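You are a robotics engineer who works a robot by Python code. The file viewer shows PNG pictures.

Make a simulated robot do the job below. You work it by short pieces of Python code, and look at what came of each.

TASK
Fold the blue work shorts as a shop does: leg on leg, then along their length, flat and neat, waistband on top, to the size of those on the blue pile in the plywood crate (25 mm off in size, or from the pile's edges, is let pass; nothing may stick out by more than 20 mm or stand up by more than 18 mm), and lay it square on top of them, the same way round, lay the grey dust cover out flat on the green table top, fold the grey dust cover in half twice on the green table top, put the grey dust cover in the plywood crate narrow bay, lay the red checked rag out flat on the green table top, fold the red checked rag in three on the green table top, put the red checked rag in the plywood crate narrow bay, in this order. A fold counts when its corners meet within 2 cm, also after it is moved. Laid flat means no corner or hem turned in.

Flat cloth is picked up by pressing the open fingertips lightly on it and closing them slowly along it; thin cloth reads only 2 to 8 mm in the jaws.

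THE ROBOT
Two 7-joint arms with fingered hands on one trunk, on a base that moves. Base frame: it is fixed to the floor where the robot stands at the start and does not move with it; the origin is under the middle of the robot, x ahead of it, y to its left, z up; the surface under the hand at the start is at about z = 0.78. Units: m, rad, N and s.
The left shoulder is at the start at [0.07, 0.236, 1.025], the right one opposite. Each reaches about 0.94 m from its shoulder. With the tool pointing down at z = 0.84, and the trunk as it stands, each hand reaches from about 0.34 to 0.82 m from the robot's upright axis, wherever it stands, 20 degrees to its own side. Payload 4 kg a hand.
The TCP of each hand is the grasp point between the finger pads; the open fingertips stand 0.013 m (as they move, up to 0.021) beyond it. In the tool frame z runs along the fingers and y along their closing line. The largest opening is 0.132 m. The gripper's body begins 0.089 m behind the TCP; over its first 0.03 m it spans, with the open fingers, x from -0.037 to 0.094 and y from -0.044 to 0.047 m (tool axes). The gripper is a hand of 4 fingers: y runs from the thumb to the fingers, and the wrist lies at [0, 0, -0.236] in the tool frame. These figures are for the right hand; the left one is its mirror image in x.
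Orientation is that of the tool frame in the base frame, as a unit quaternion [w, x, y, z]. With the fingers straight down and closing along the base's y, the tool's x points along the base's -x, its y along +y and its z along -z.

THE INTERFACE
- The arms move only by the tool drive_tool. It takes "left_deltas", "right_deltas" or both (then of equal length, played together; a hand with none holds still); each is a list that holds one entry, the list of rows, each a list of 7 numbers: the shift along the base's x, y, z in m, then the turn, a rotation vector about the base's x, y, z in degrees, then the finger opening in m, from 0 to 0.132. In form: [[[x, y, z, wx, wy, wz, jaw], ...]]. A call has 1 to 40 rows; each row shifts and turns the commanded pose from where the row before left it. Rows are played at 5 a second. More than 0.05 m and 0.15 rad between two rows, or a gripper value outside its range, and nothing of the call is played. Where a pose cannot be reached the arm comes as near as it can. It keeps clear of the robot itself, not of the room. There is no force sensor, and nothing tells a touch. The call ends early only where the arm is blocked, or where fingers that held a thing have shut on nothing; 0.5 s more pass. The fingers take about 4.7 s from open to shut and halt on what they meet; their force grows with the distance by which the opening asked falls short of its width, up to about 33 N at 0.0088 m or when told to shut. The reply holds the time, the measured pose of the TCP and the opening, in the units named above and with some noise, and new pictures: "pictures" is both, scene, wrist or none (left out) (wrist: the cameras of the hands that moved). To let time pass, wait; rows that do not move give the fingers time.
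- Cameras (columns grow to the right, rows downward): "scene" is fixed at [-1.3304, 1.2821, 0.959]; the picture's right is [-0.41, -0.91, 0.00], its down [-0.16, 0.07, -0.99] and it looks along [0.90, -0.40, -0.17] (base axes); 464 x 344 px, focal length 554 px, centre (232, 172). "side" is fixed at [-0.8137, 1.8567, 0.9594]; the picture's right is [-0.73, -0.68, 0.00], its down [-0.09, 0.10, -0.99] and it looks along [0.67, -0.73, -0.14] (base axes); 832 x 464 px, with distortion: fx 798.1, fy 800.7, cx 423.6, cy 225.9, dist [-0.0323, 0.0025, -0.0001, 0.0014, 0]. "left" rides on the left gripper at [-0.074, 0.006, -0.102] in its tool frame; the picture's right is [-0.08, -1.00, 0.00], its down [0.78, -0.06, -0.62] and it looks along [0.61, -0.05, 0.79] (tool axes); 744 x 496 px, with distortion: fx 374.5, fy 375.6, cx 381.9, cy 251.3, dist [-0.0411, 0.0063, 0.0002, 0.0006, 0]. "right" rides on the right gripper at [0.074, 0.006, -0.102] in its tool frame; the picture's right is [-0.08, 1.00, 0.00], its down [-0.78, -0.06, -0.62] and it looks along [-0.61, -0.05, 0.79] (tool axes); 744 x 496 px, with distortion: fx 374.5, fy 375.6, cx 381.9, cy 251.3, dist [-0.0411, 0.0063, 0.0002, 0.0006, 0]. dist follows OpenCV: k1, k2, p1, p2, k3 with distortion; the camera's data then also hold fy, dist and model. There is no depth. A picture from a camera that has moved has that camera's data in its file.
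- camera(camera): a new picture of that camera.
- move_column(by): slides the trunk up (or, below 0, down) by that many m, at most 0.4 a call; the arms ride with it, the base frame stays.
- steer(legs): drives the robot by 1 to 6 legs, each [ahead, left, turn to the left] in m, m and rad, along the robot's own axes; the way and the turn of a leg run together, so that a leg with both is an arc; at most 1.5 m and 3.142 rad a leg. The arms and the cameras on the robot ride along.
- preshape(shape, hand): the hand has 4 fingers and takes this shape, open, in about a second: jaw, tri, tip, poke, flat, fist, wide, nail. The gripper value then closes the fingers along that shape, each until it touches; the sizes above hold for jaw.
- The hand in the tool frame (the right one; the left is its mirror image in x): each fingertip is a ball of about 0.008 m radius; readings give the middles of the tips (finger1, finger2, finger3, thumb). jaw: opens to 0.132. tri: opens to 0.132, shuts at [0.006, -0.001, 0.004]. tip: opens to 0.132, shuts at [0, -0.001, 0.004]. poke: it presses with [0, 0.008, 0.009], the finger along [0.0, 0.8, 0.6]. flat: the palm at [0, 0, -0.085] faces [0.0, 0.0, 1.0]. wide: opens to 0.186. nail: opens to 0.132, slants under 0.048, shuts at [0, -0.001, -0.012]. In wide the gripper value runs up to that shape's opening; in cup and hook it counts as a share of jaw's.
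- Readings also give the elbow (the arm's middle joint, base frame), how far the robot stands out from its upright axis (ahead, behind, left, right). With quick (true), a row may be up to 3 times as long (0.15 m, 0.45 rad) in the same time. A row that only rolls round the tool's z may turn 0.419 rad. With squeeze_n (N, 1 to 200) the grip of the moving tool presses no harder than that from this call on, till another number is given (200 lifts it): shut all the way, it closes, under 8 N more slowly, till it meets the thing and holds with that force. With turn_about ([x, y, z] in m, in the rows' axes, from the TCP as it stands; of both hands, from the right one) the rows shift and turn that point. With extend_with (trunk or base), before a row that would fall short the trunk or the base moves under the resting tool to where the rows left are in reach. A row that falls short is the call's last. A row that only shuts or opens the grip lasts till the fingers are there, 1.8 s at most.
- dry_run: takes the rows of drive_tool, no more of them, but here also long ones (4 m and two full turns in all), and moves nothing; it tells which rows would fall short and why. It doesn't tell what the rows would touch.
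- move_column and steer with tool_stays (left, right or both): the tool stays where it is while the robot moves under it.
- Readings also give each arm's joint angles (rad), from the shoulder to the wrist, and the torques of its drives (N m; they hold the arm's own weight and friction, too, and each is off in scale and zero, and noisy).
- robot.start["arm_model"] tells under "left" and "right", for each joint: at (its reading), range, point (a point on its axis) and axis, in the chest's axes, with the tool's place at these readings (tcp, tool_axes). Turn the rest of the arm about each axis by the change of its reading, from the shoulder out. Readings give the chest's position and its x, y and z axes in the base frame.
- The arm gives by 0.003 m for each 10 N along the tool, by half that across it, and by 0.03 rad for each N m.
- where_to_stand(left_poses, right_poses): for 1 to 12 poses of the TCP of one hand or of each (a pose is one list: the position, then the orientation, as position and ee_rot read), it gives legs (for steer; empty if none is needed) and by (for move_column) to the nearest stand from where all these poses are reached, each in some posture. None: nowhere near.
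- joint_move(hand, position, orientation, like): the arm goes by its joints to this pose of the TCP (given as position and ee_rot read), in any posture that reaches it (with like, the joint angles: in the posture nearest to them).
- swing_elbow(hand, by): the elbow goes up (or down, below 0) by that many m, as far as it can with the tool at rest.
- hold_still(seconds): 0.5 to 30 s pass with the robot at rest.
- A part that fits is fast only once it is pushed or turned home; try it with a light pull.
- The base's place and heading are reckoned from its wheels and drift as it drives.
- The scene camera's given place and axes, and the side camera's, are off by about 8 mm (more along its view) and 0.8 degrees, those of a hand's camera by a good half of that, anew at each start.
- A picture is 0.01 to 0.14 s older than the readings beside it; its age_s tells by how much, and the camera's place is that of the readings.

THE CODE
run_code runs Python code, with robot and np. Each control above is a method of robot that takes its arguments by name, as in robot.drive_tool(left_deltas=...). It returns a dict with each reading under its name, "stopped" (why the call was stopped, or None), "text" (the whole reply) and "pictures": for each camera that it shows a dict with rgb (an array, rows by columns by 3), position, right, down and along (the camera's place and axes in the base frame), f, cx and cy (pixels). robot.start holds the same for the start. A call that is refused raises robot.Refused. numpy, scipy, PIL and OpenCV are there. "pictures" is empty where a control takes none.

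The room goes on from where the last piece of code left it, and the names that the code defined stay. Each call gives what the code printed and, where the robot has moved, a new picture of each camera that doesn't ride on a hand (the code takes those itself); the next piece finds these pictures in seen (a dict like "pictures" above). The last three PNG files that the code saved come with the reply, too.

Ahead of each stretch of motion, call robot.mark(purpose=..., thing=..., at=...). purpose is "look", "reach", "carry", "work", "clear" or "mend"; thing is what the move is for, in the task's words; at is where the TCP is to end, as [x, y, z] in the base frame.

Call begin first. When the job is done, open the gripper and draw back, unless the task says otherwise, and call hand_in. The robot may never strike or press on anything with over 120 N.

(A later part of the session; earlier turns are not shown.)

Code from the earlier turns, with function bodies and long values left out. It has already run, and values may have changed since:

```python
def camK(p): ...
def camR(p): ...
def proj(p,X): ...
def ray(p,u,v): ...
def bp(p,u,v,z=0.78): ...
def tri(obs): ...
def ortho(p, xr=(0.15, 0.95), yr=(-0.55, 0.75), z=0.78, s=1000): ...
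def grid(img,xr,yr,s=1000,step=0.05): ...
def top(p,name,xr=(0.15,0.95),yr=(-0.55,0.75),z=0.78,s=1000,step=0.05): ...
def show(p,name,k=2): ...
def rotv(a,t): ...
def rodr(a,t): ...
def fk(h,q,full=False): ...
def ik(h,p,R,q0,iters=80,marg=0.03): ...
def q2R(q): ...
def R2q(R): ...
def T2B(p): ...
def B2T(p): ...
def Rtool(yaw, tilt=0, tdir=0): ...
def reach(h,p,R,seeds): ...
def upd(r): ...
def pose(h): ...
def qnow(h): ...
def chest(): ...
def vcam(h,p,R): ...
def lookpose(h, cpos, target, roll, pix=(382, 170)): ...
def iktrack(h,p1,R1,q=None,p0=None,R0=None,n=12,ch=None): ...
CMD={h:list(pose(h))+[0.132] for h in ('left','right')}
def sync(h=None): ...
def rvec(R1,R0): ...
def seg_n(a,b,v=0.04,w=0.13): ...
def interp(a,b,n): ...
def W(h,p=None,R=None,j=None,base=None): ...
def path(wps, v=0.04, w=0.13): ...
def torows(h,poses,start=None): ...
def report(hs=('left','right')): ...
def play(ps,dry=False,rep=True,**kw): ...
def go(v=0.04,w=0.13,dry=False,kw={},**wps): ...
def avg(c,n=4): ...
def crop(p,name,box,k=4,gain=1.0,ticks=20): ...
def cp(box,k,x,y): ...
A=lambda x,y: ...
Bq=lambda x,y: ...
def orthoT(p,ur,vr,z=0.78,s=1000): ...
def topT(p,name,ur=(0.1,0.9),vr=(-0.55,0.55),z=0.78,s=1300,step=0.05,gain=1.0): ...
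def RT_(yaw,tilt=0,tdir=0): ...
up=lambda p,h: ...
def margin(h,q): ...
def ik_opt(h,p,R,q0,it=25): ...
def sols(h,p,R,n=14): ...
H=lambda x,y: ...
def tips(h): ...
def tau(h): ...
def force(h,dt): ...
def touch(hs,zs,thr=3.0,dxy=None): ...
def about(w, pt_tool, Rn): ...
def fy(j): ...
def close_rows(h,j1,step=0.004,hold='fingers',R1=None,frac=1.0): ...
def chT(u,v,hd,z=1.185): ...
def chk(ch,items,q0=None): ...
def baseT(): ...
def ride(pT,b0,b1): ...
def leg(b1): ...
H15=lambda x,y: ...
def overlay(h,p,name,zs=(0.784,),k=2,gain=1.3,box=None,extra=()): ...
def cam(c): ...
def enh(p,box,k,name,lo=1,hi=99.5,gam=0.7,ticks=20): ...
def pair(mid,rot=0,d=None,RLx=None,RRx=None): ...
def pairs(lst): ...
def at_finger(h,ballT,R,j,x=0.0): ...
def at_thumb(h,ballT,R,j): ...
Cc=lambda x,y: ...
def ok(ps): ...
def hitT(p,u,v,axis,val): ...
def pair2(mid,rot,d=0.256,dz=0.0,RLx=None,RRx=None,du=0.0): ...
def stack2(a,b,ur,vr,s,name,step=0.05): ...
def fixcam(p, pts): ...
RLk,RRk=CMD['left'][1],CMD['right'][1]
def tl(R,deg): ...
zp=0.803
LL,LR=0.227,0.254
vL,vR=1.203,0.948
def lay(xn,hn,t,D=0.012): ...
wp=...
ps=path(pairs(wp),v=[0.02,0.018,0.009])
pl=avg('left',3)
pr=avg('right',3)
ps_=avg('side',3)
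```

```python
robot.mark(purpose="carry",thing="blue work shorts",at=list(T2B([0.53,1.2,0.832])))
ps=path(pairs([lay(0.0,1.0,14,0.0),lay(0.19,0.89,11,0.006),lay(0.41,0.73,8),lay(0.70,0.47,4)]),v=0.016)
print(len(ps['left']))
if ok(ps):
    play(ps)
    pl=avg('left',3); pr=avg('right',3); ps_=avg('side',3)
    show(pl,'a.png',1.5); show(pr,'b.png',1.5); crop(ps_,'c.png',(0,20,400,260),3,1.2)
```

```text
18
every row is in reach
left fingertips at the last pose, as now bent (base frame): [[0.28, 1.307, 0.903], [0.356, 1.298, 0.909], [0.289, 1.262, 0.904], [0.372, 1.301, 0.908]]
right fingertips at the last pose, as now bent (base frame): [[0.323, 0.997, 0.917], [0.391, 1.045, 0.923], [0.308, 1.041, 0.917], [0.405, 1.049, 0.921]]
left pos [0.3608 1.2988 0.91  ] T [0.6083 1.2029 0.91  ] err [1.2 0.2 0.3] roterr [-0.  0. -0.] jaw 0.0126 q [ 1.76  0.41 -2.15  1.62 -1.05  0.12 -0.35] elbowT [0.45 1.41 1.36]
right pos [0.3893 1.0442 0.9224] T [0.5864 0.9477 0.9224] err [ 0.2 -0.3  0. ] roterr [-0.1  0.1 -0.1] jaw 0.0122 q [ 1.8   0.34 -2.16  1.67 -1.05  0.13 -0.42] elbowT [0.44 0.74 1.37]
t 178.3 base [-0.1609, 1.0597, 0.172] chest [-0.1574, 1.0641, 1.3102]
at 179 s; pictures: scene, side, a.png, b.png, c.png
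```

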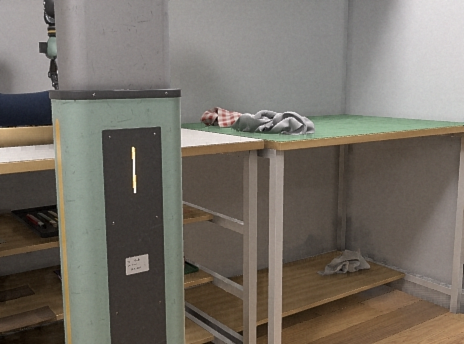

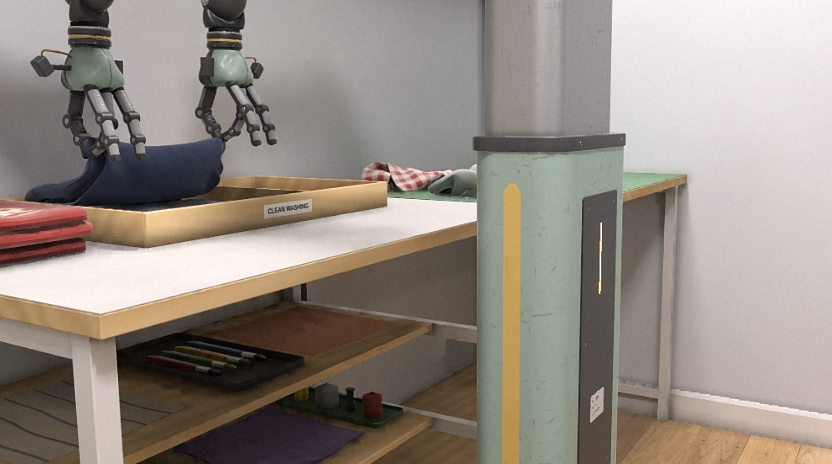

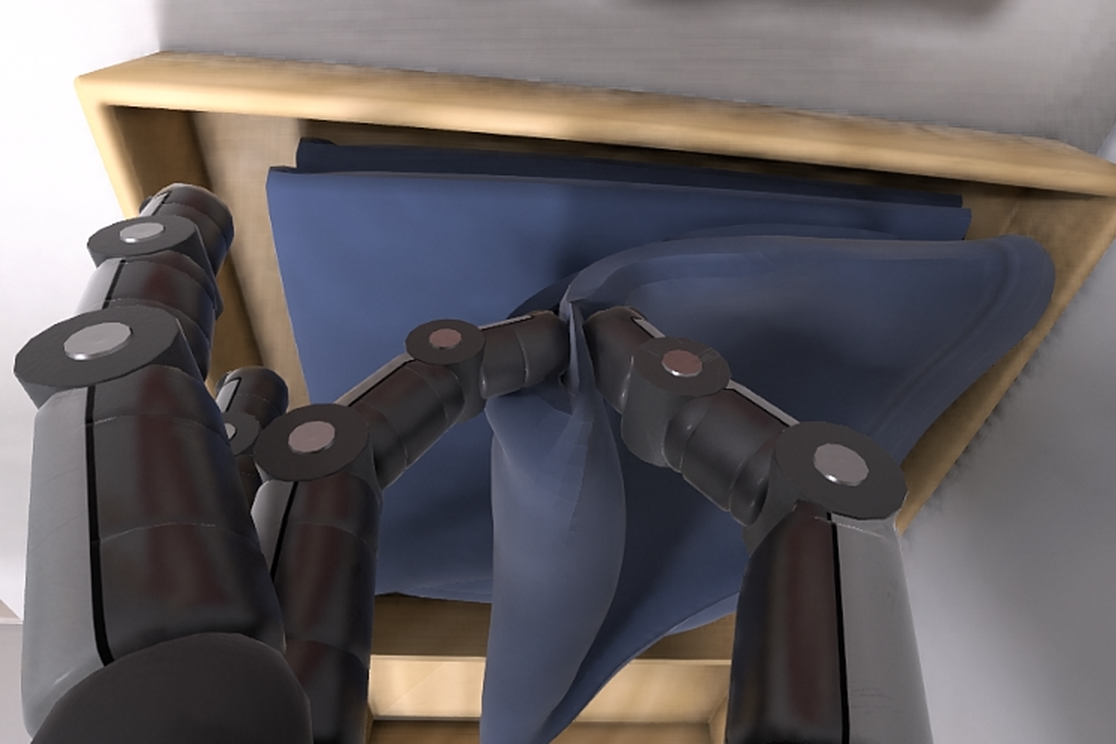

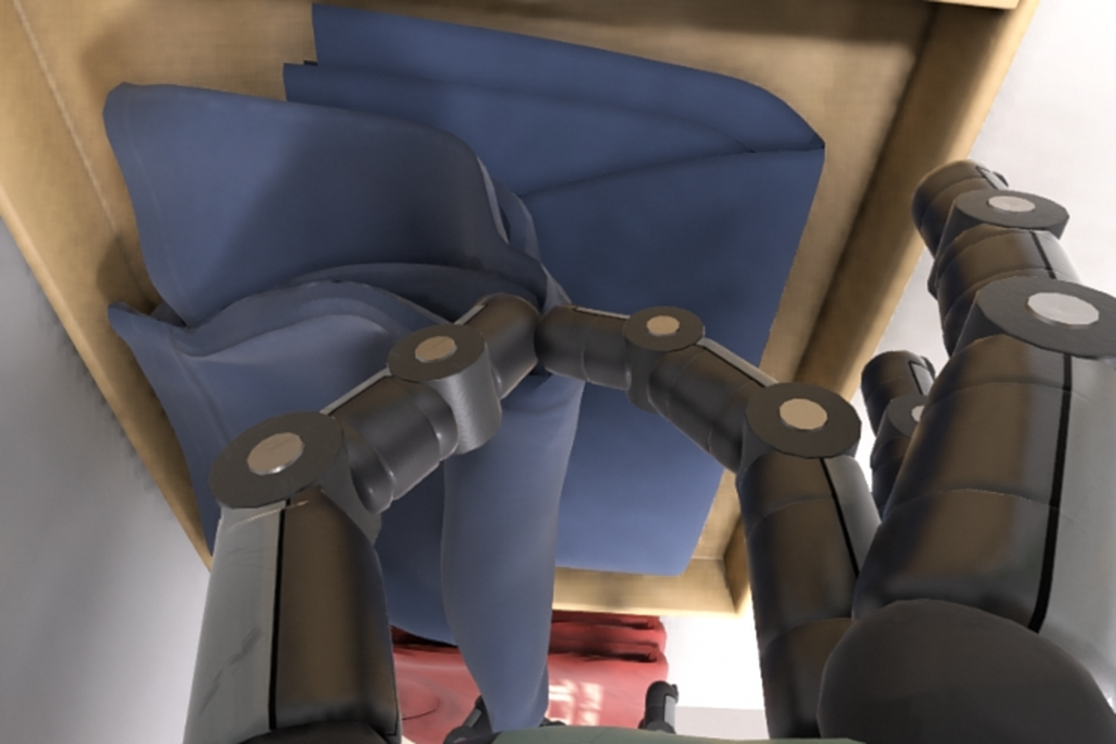

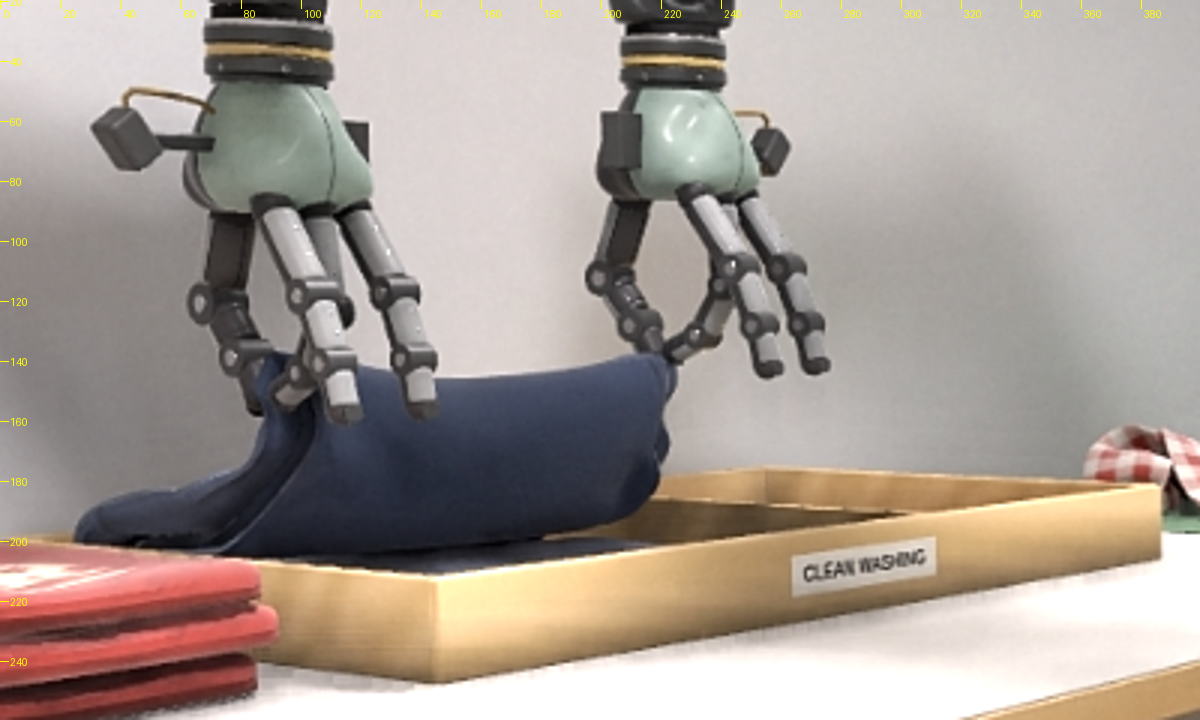

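```python
def m15(p,x,y,z): return np.round(B2T(bp(p,*H15(x,y),z)),3)
for z in (0.803,0.815,0.83):
    print(z,'R: hem',m15(pr,112,90,z),'pile hem',m15(pr,285,65,z),'waist',m15(pr,110,308,z),'pilefold',m15(pr,824,148,z),m15(pr,685,575,z))
    print(z,'L: waist',m15(pl,1045,245,z),'pile waist',m15(pl,970,209,z),'pilefold',m15(pl,268,168,z))
topT(pr,'a.png',(0.42,0.86),(0.84,1.28),0.805,2000,0.05,1.4)
topT(pl,'b.png',(0.42,0.86),(0.84,1.28),0.805,2000,0.05,1.4)
enh(ps_,(0,120,260,240),5,'c.png',hi=80)
```

```text
0.803 R: hem [0.766 0.926 0.803] pile hem [0.696 0.915 0.803] waist [0.811 1.024 0.803] pilefold [0.493 0.933 0.803] [0.498 1.216 0.803]
0.803 L: waist [0.812 1.193 0.803] pile waist [0.771 1.205 0.803] pilefold [0.501 1.204 0.803]
0.815 R: hem [0.757 0.923 0.815] pile hem [0.69  0.913 0.815] waist [0.799 1.016 0.815] pilefold [0.498 0.93  0.815] [0.503 1.198 0.815]
0.815 L: waist [0.8   1.197 0.815] pile waist [0.761 1.209 0.815] pilefold [0.507 1.209 0.815]
0.83 R: hem [0.745 0.92  0.83 ] pile hem [0.683 0.911 0.83 ] waist [0.784 1.007 0.83 ] pilefold [0.504 0.926 0.83 ] [0.509 1.175 0.83 ]
0.83 L: waist [0.785 1.203 0.83 ] pile waist [0.749 1.214 0.83 ] pilefold [0.514 1.214 0.83 ]
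at 179 s; pictures: a.png, b.png, c.png
```

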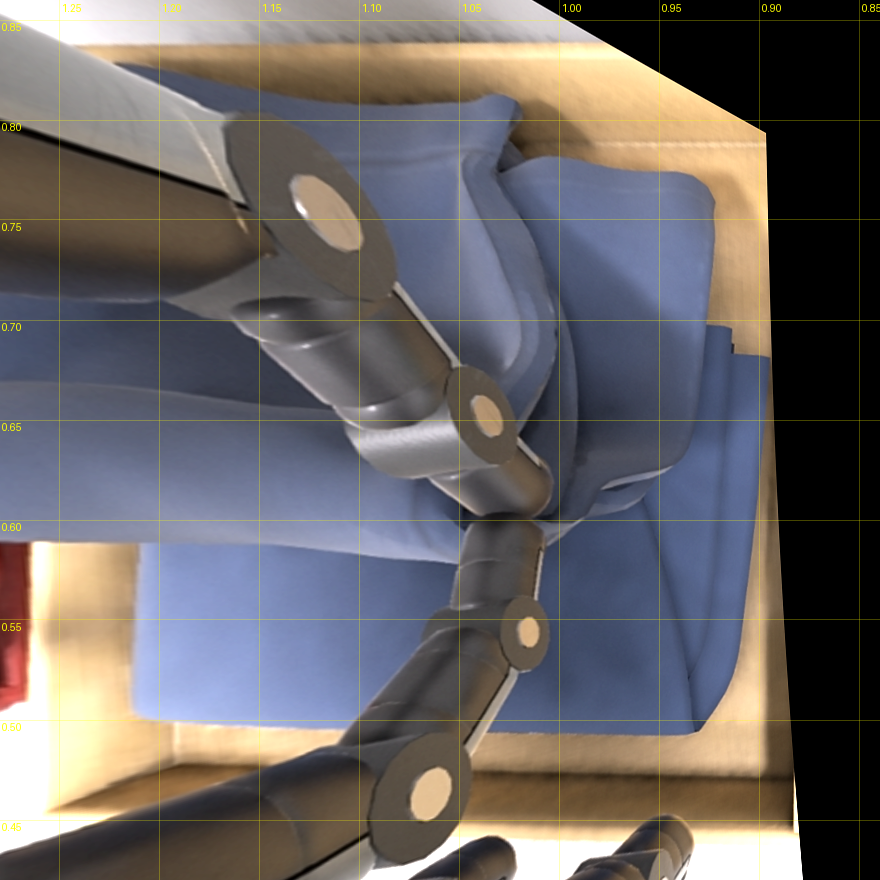

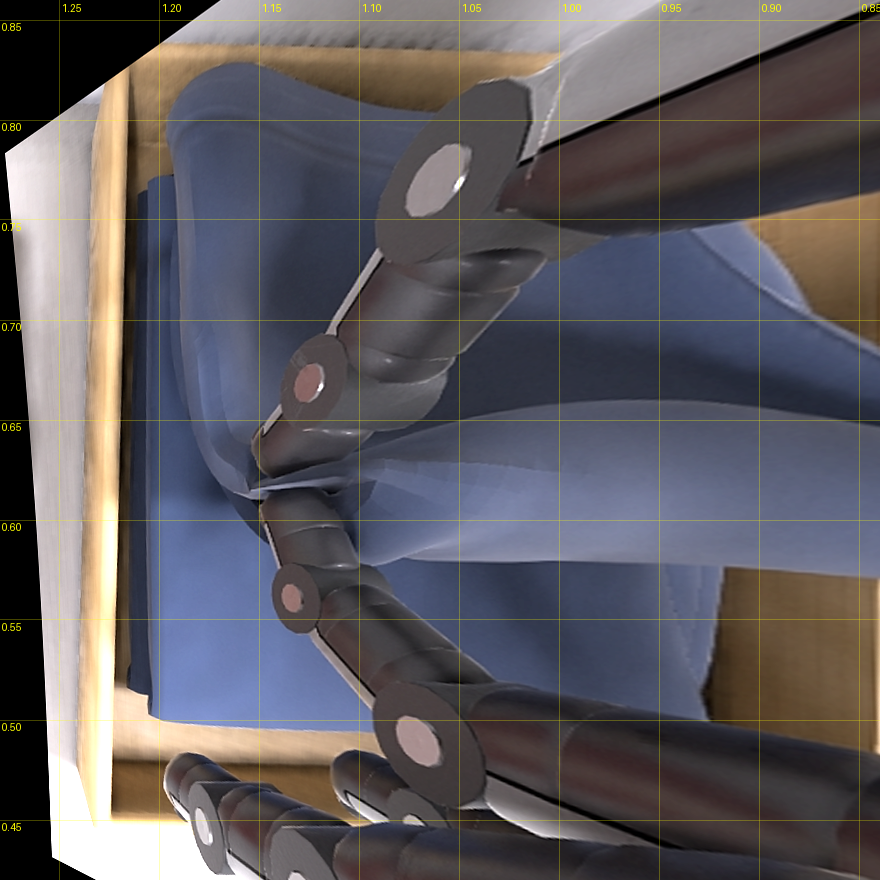

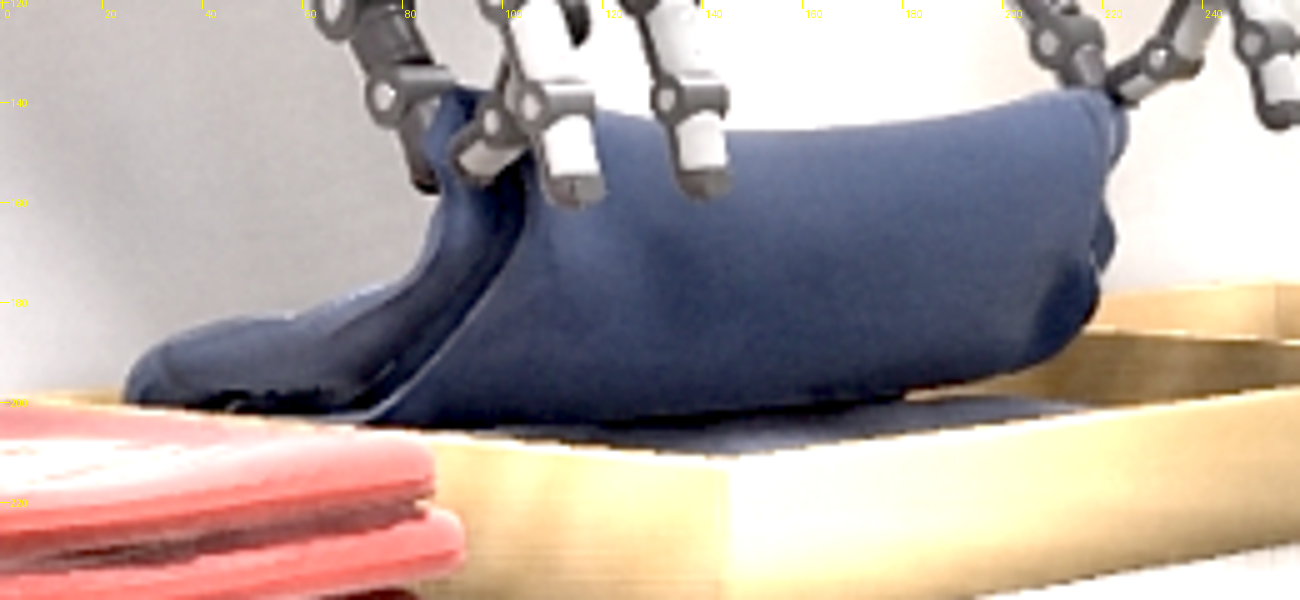

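```python
def PW(ul,zl,ur,zr,t=0,vl=1.206,vr=0.945):
    return ((T2B([ul,vl,zl]),tl(RLk,t),0),(T2B([ur,vr,zr]),tl(RRk,t),0))
ps=path(pairs([PW(0.565,0.872,0.53,0.878,2),PW(0.528,0.850,0.482,0.852,0)]),v=0.014)
print(len(ps['left']))
if ok(ps):
    play(ps)
    pl=avg('left',3); pr=avg('right',3); ps_=avg('side',3)
    show(pl,'a.png',1.5); show(pr,'b.png',1.5); enh(ps_,(0,120,300,260),4,'c.png',hi=80)
```

```text
10
every row is in reach
left fingertips at the last pose, as now bent (base frame): [[0.201, 1.294, 0.849], [0.277, 1.285, 0.849], [0.211, 1.249, 0.85], [0.294, 1.289, 0.848]]
right fingertips at the last pose, as now bent (base frame): [[0.221, 0.974, 0.852], [0.289, 1.021, 0.853], [0.206, 1.017, 0.852], [0.303, 1.026, 0.849]]
left pos [0.2821 1.2864 0.8504] T [0.5287 1.2062 0.8504] err [0.6 0.3 0.4] roterr [-0.2 -0.1 -0.1] jaw 0.0126 q [ 1.65  0.45 -2.18  1.78 -1.   -0.01 -0.26] elbowT [0.45 1.43 1.32]
right pos [0.2869 1.0207 0.8519] T [0.4813 0.9447 0.8519] err [-0.6 -0.4 -0.1] roterr [-0.1 -0.1 -0.2] jaw 0.0121 q [ 1.67  0.39 -2.21  1.89 -0.98 -0.05 -0.28] elbowT [0.44 0.72 1.33]
t 185.9 base [-0.1609, 1.0597, 0.172] chest [-0.1576, 1.0643, 1.3129]
at 186 s; pictures: scene, side, a.png, b.png, c.png
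```

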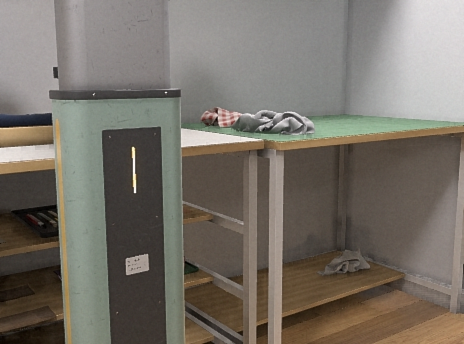

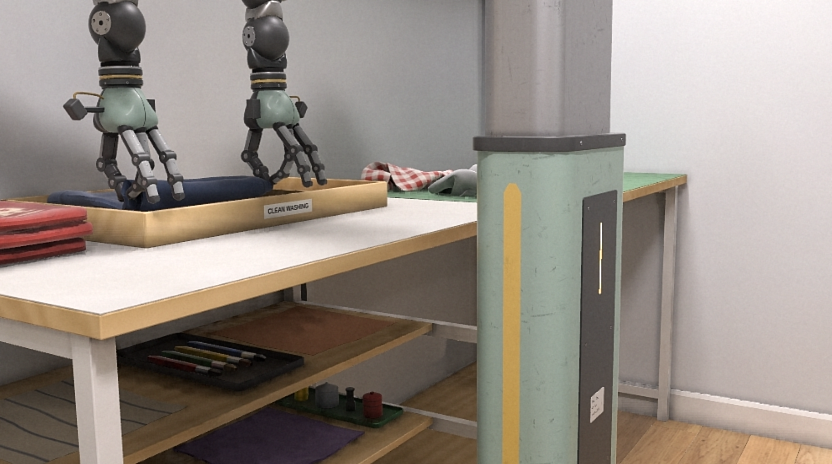

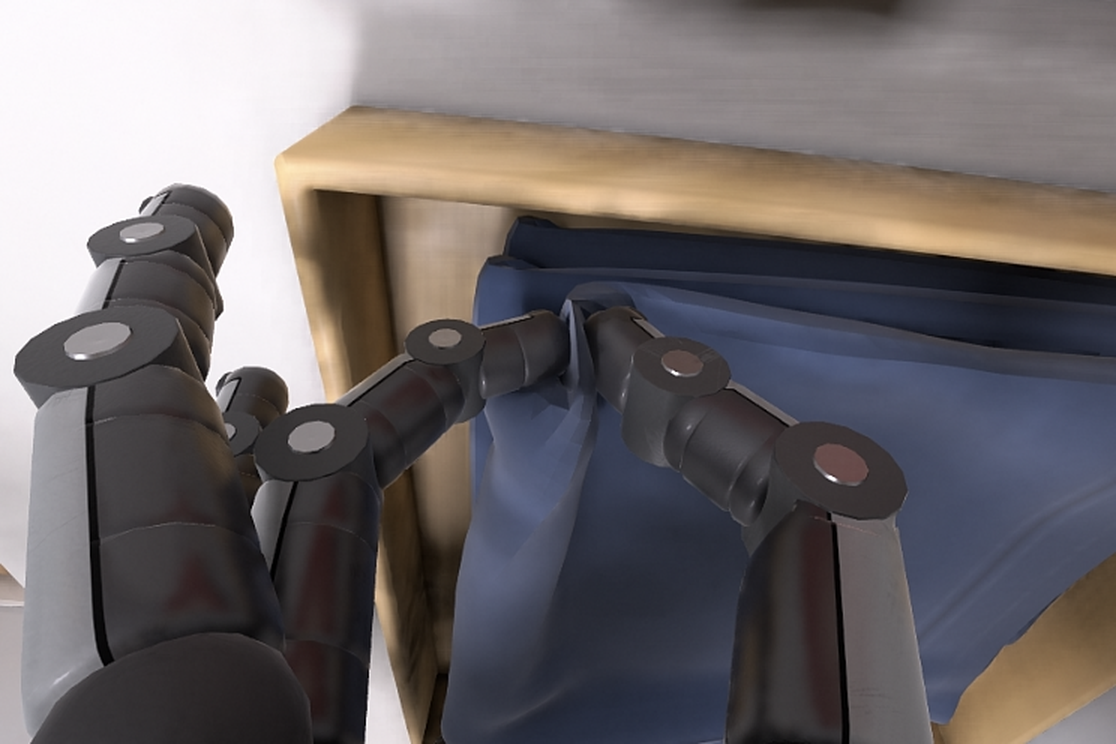

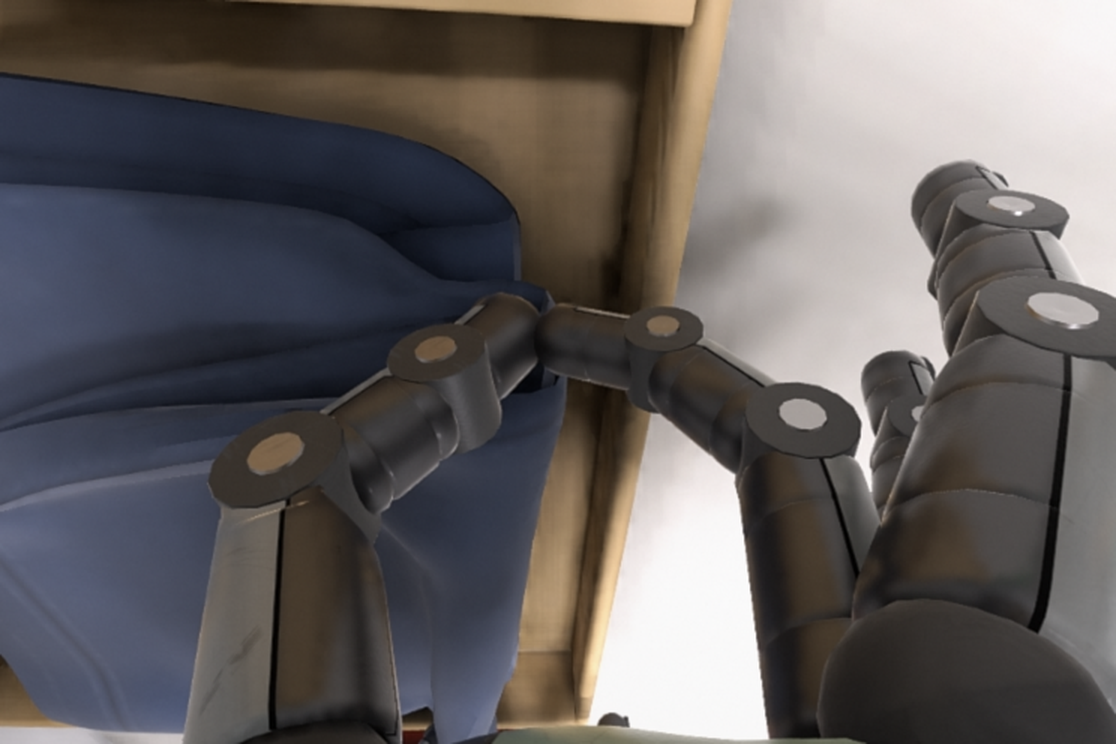

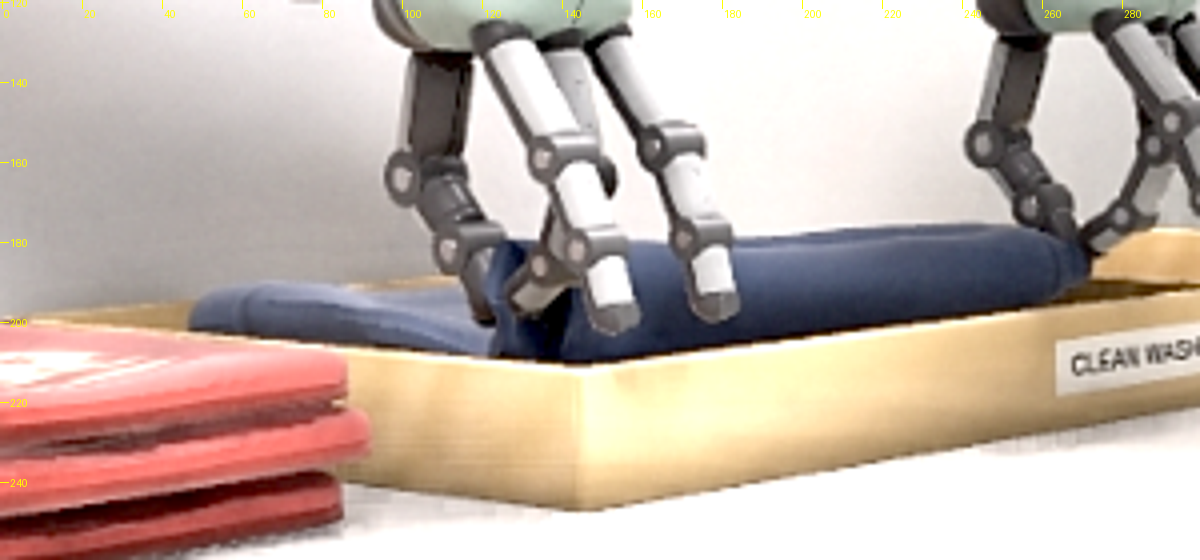

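```python
for z in (0.815,0.83):
    print(z,'L waist',m15(pl,1114,557,z),m15(pl,1000,648,z),m15(pl,950,720,z),'left edge',m15(pl,1114,360,z),m15(pl,800,322,z))
    print(z,'R waist',m15(pr,2,660,z),m15(pr,45,715,z),'hem side',m15(pr,2,183,z),m15(pr,330,215,z),'pile side',m15(pr,2,75,0.797))
topT(pr,'a.png',(0.42,0.86),(0.84,1.28),0.815,2000,0.05,1.6)
topT(pl,'b.png',(0.42,0.86),(0.84,1.28),0.815,2000,0.05,1.6)
```

```text
0.815 L waist [0.756 1.101 0.815] [0.751 1.025 0.815] [0.768 0.94  0.815] left edge [0.691 1.194 0.815] [0.594 1.198 0.815]
0.815 R waist [0.764 1.173 0.815] [0.777 1.241 0.815] hem side [0.624 0.926 0.815] [0.544 0.933 0.815] pile side [0.627 0.904 0.797]
0.83 L waist [0.731 1.121 0.83 ] [0.726 1.053 0.83 ] [0.742 0.977 0.83 ] left edge [0.674 1.203 0.83 ] [0.587 1.207 0.83 ]
0.83 R waist [0.735 1.142 0.83 ] [0.747 1.202 0.83 ] hem side [0.61 0.92 0.83] [0.538 0.927 0.83 ] pile side [0.627 0.904 0.797]
at 186 s; pictures: a.png, b.png
```

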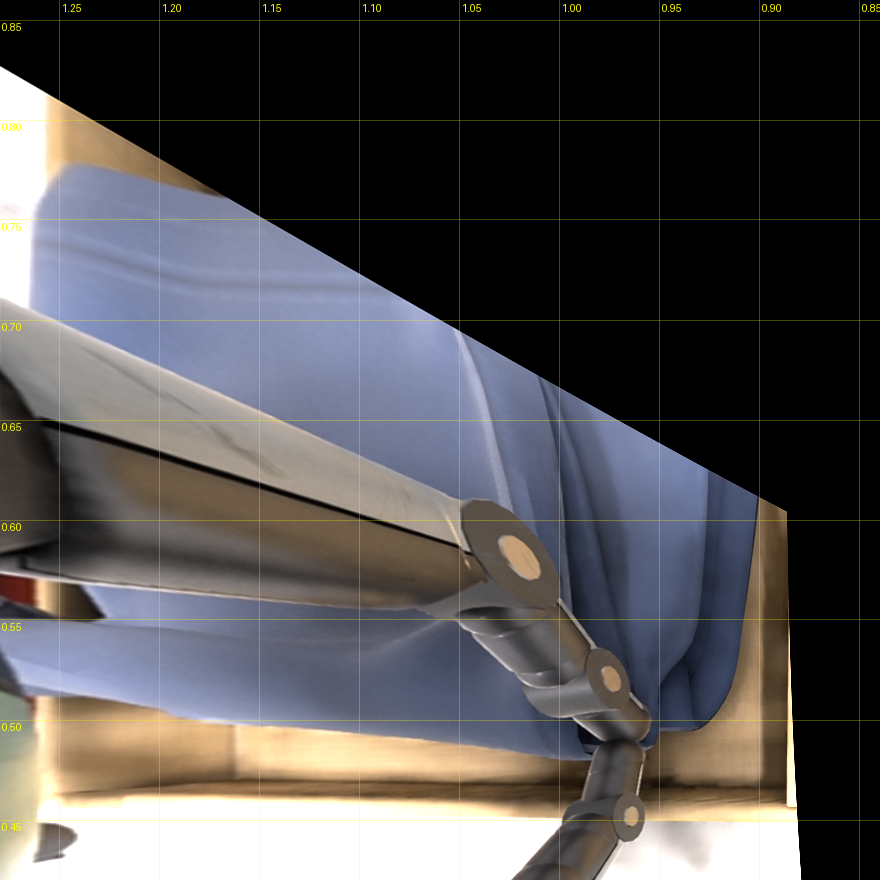

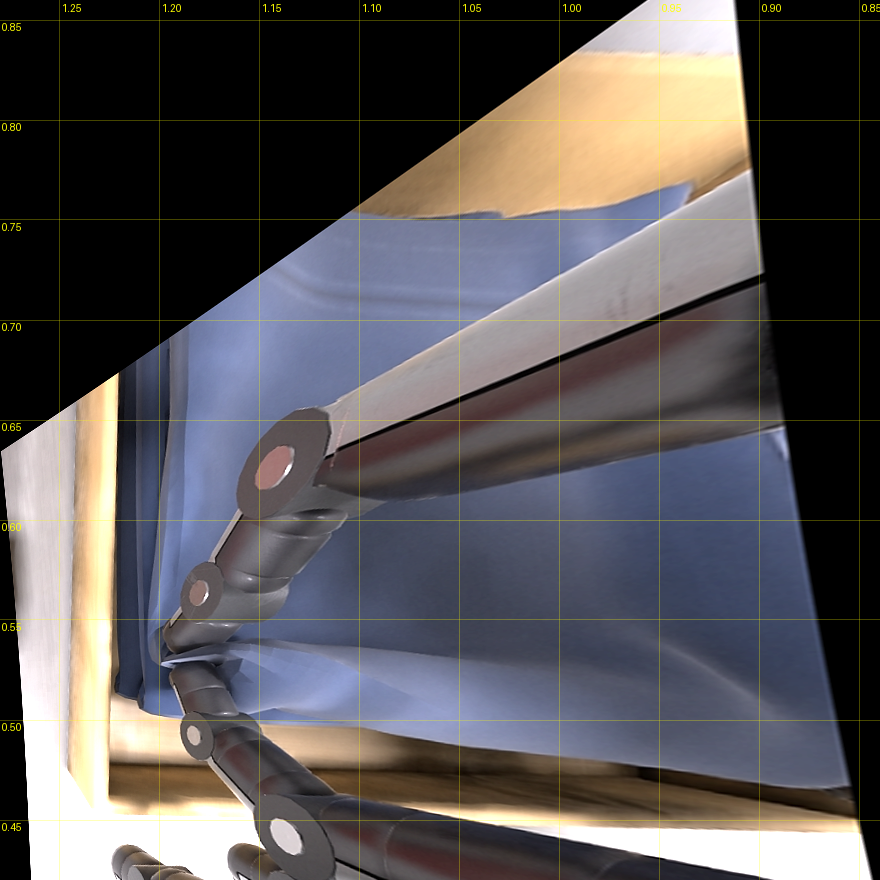

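```python
ps=path(pairs([PW(0.534,0.842,0.500,0.842,0),PW(0.542,0.836,0.520,0.835,0)]),v=0.007)
print(len(ps['left']))
if ok(ps):
    t0={h:tau(h) for h in ('left','right')}
    play(ps)
    for h in t0: print(h,np.round(force(h,tau(h)-t0[h]),1))
    pl=avg('left',3); pr=avg('right',3); ps_=avg('side',3)
    show(pl,'a.png',1.5); show(pr,'b.png',1.5); enh(ps_,(0,120,300,260),4,'c.png',hi=80)
```

```text
7
every row is in reach
left fingertips at the last pose, as now bent (base frame): [[0.215, 1.297, 0.835], [0.291, 1.288, 0.835], [0.225, 1.252, 0.836], [0.308, 1.291, 0.835]]
right fingertips at the last pose, as now bent (base frame): [[0.258, 0.981, 0.835], [0.326, 1.029, 0.836], [0.243, 1.025, 0.835], [0.341, 1.034, 0.832]]
left pos [0.295  1.2883 0.8381] T [0.5417 1.2055 0.8381] err [-0.2 -0.5  2.1] roterr [-0.3 -0.  -0.1] jaw 0.0126 q [ 1.63  0.43 -2.19  1.7  -0.99  0.01 -0.3 ] elbowT [0.46 1.42 1.31]
right pos [0.3236 1.0279 0.8365] T [0.5187 0.9446 0.8365] err [-1.2 -0.7  1.5] roterr [-0.1  0.1  0. ] jaw 0.0121 q [ 1.61  0.37 -2.16  1.72 -1.02 -0.01 -0.4 ] elbowT [0.44 0.73 1.31]
t 188.1 base [-0.1609, 1.0597, 0.172] chest [-0.159, 1.0635, 1.3099]
left [-2.9  2.1  4. ]
right [-2.9 -1.2 -0.3]
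at 189 s; pictures: scene, side, a.png, b.png, c.png
```

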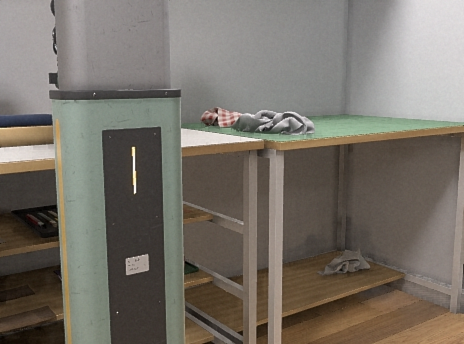

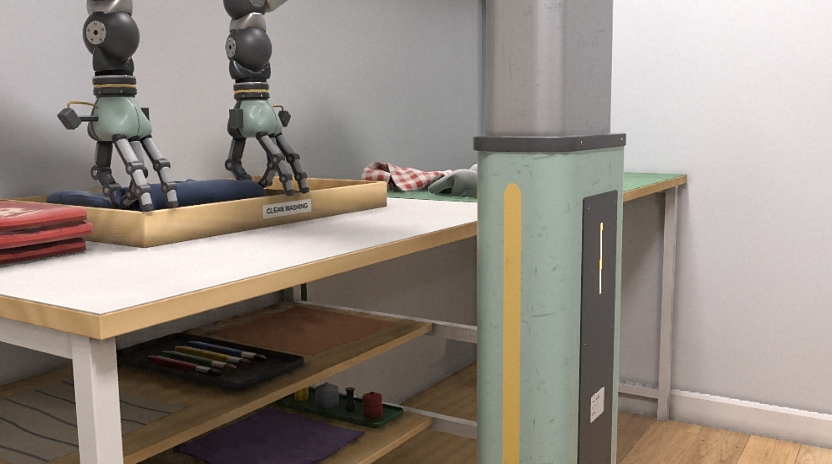

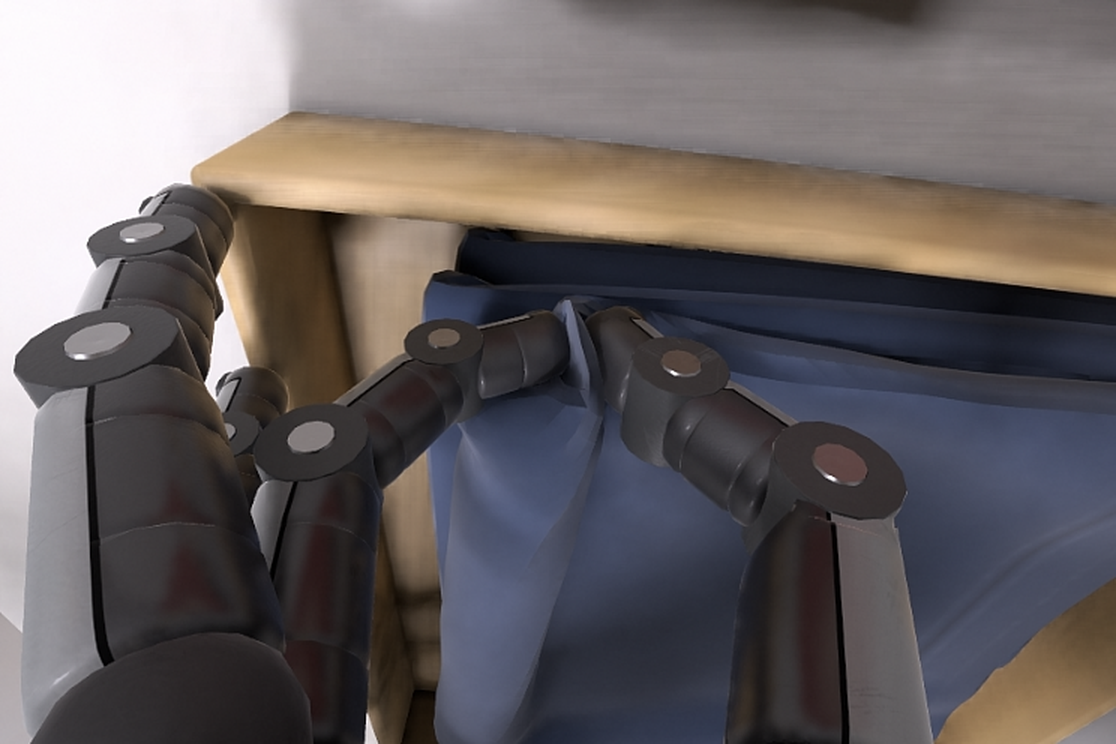

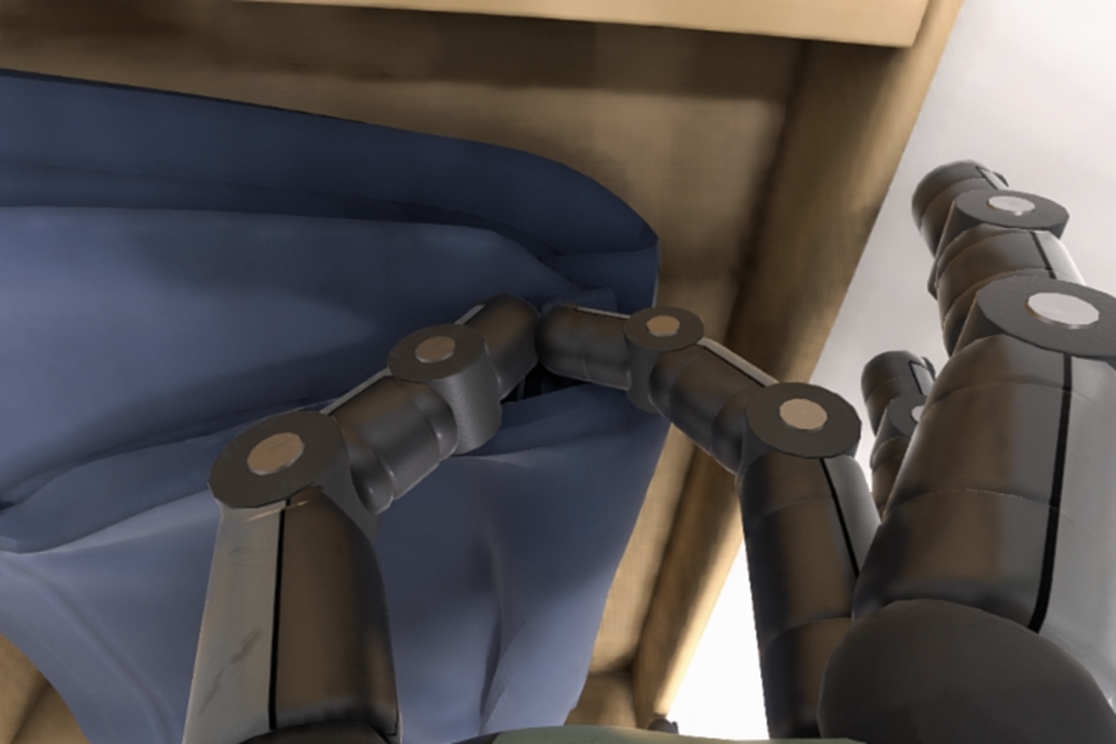

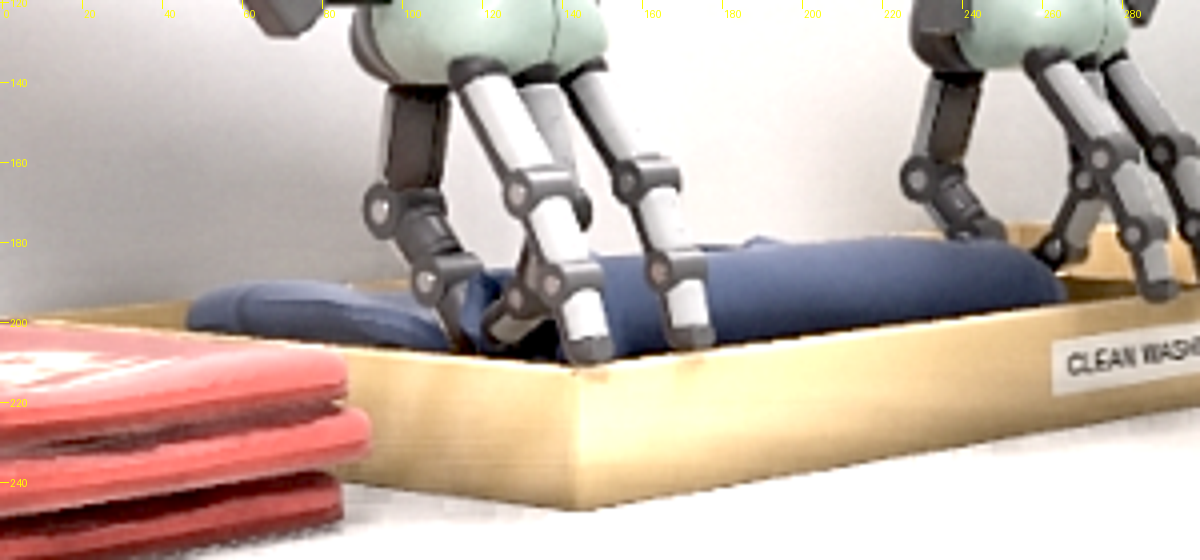

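```python
robot.mark(purpose="clear",thing="blue work shorts",at=list(T2B([0.62,1.2,0.99])))
RL0=CMD['left'][1]; RR0=CMD['right'][1]
ps=path(dict(left=[(T2B([0.542,1.206,0.839]),RL0,0.012),(T2B([0.542,1.207,0.843]),RL0,0.028),(T2B([0.545,1.212,0.885]),RL0,0.04),(T2B([0.64,1.215,0.98]),RL0,0.05)],
             right=[(T2B([0.520,0.944,0.837]),RR0,0.012),(T2B([0.520,0.940,0.840]),RR0,0.028),(T2B([0.525,0.925,0.88]),RR0,0.04),(T2B([0.63,0.95,0.98]),RR0,0.05)]),v=[0.002,0.002,0.012,0.03])
print(len(ps['left']))
if ok(ps):
    play(ps)
    pl=avg('left',3); pr=avg('right',3); ps_=avg('side',3)
    show(pl,'a.png',1.5); show(pr,'b.png',1.5); enh(ps_,(0,120,300,260),4,'c.png',hi=80)
```

```text
14
every row is in reach
left fingertips at the last pose, as now bent (base frame): [[0.309, 1.325, 0.979], [0.385, 1.316, 0.979], [0.319, 1.28, 0.98], [0.402, 1.319, 0.978]]
right fingertips at the last pose, as now bent (base frame): [[0.365, 1.008, 0.98], [0.434, 1.055, 0.981], [0.35, 1.051, 0.98], [0.448, 1.06, 0.977]]
left pos [0.3902 1.3165 0.9806] T [0.6406 1.2145 0.9806] err [ 0.7 -0.4  0.6] roterr [-0.1 -0.1 -0.2] jaw 0.0482 q [ 1.87  0.37 -2.13  1.47 -1.17  0.35 -0.48] elbowT [0.45 1.4  1.39]
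right pos [0.4314 1.055  0.9802] T [0.6298 0.95   0.9802] err [-0.2 -0.   0.2] roterr [-0.1  0.1 -0.2] jaw 0.0484 q [ 1.84  0.28 -2.08  1.43 -1.2   0.34 -0.58] elbowT [0.44 0.76 1.39]
t 192.4 base [-0.1609, 1.0597, 0.172] chest [-0.1574, 1.0642, 1.3114]
at 192 s; pictures: scene, side, a.png, b.png, c.png
```

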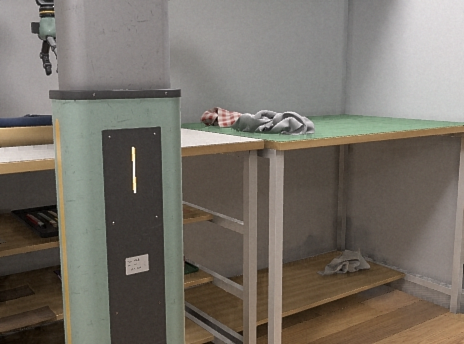

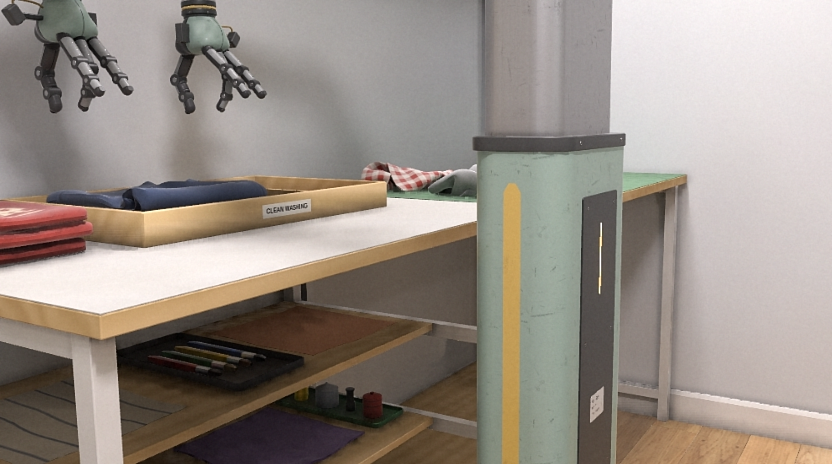

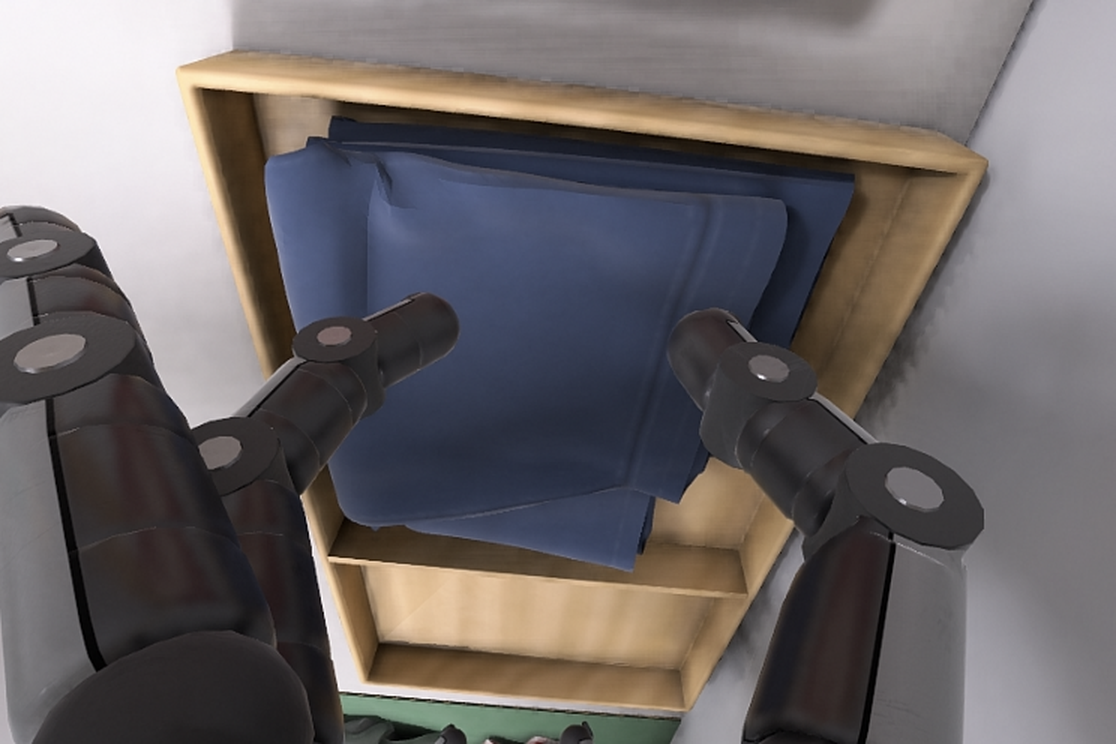

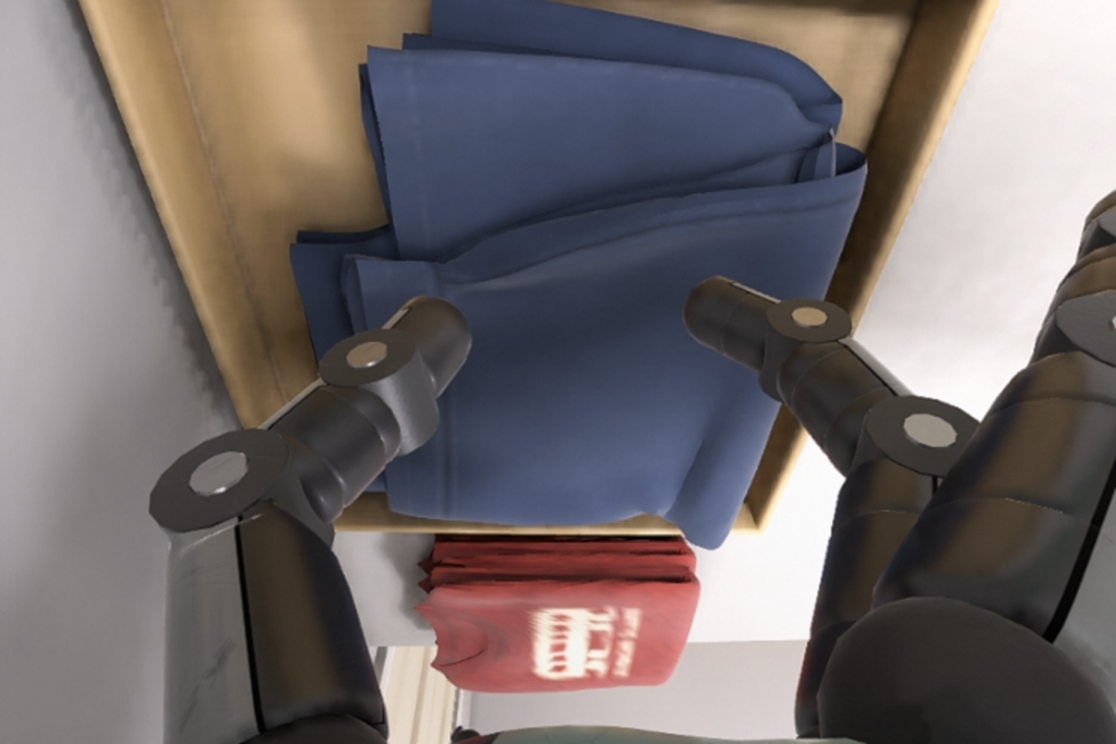

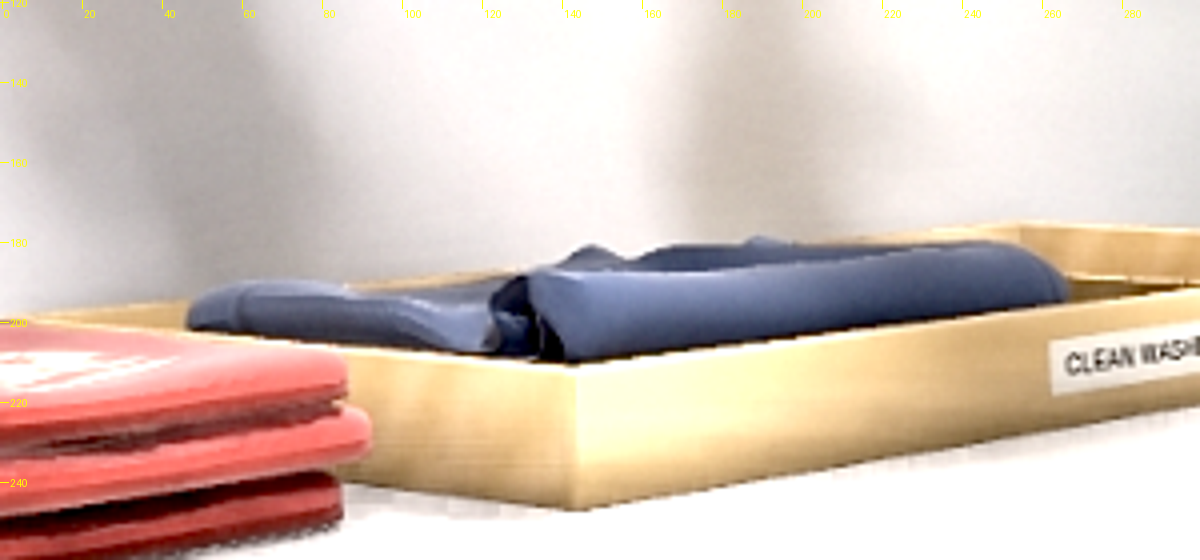

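```python
enh(pl,(380,260,520,400),7,'a.png',hi=90)
enh(pr,(180,10,340,230),5,'b.png',hi=90)
enh(pl,(160,60,340,180),6,'c.png',hi=85)
```

```text
at 192 s; pictures: a.png, b.png, c.png
```

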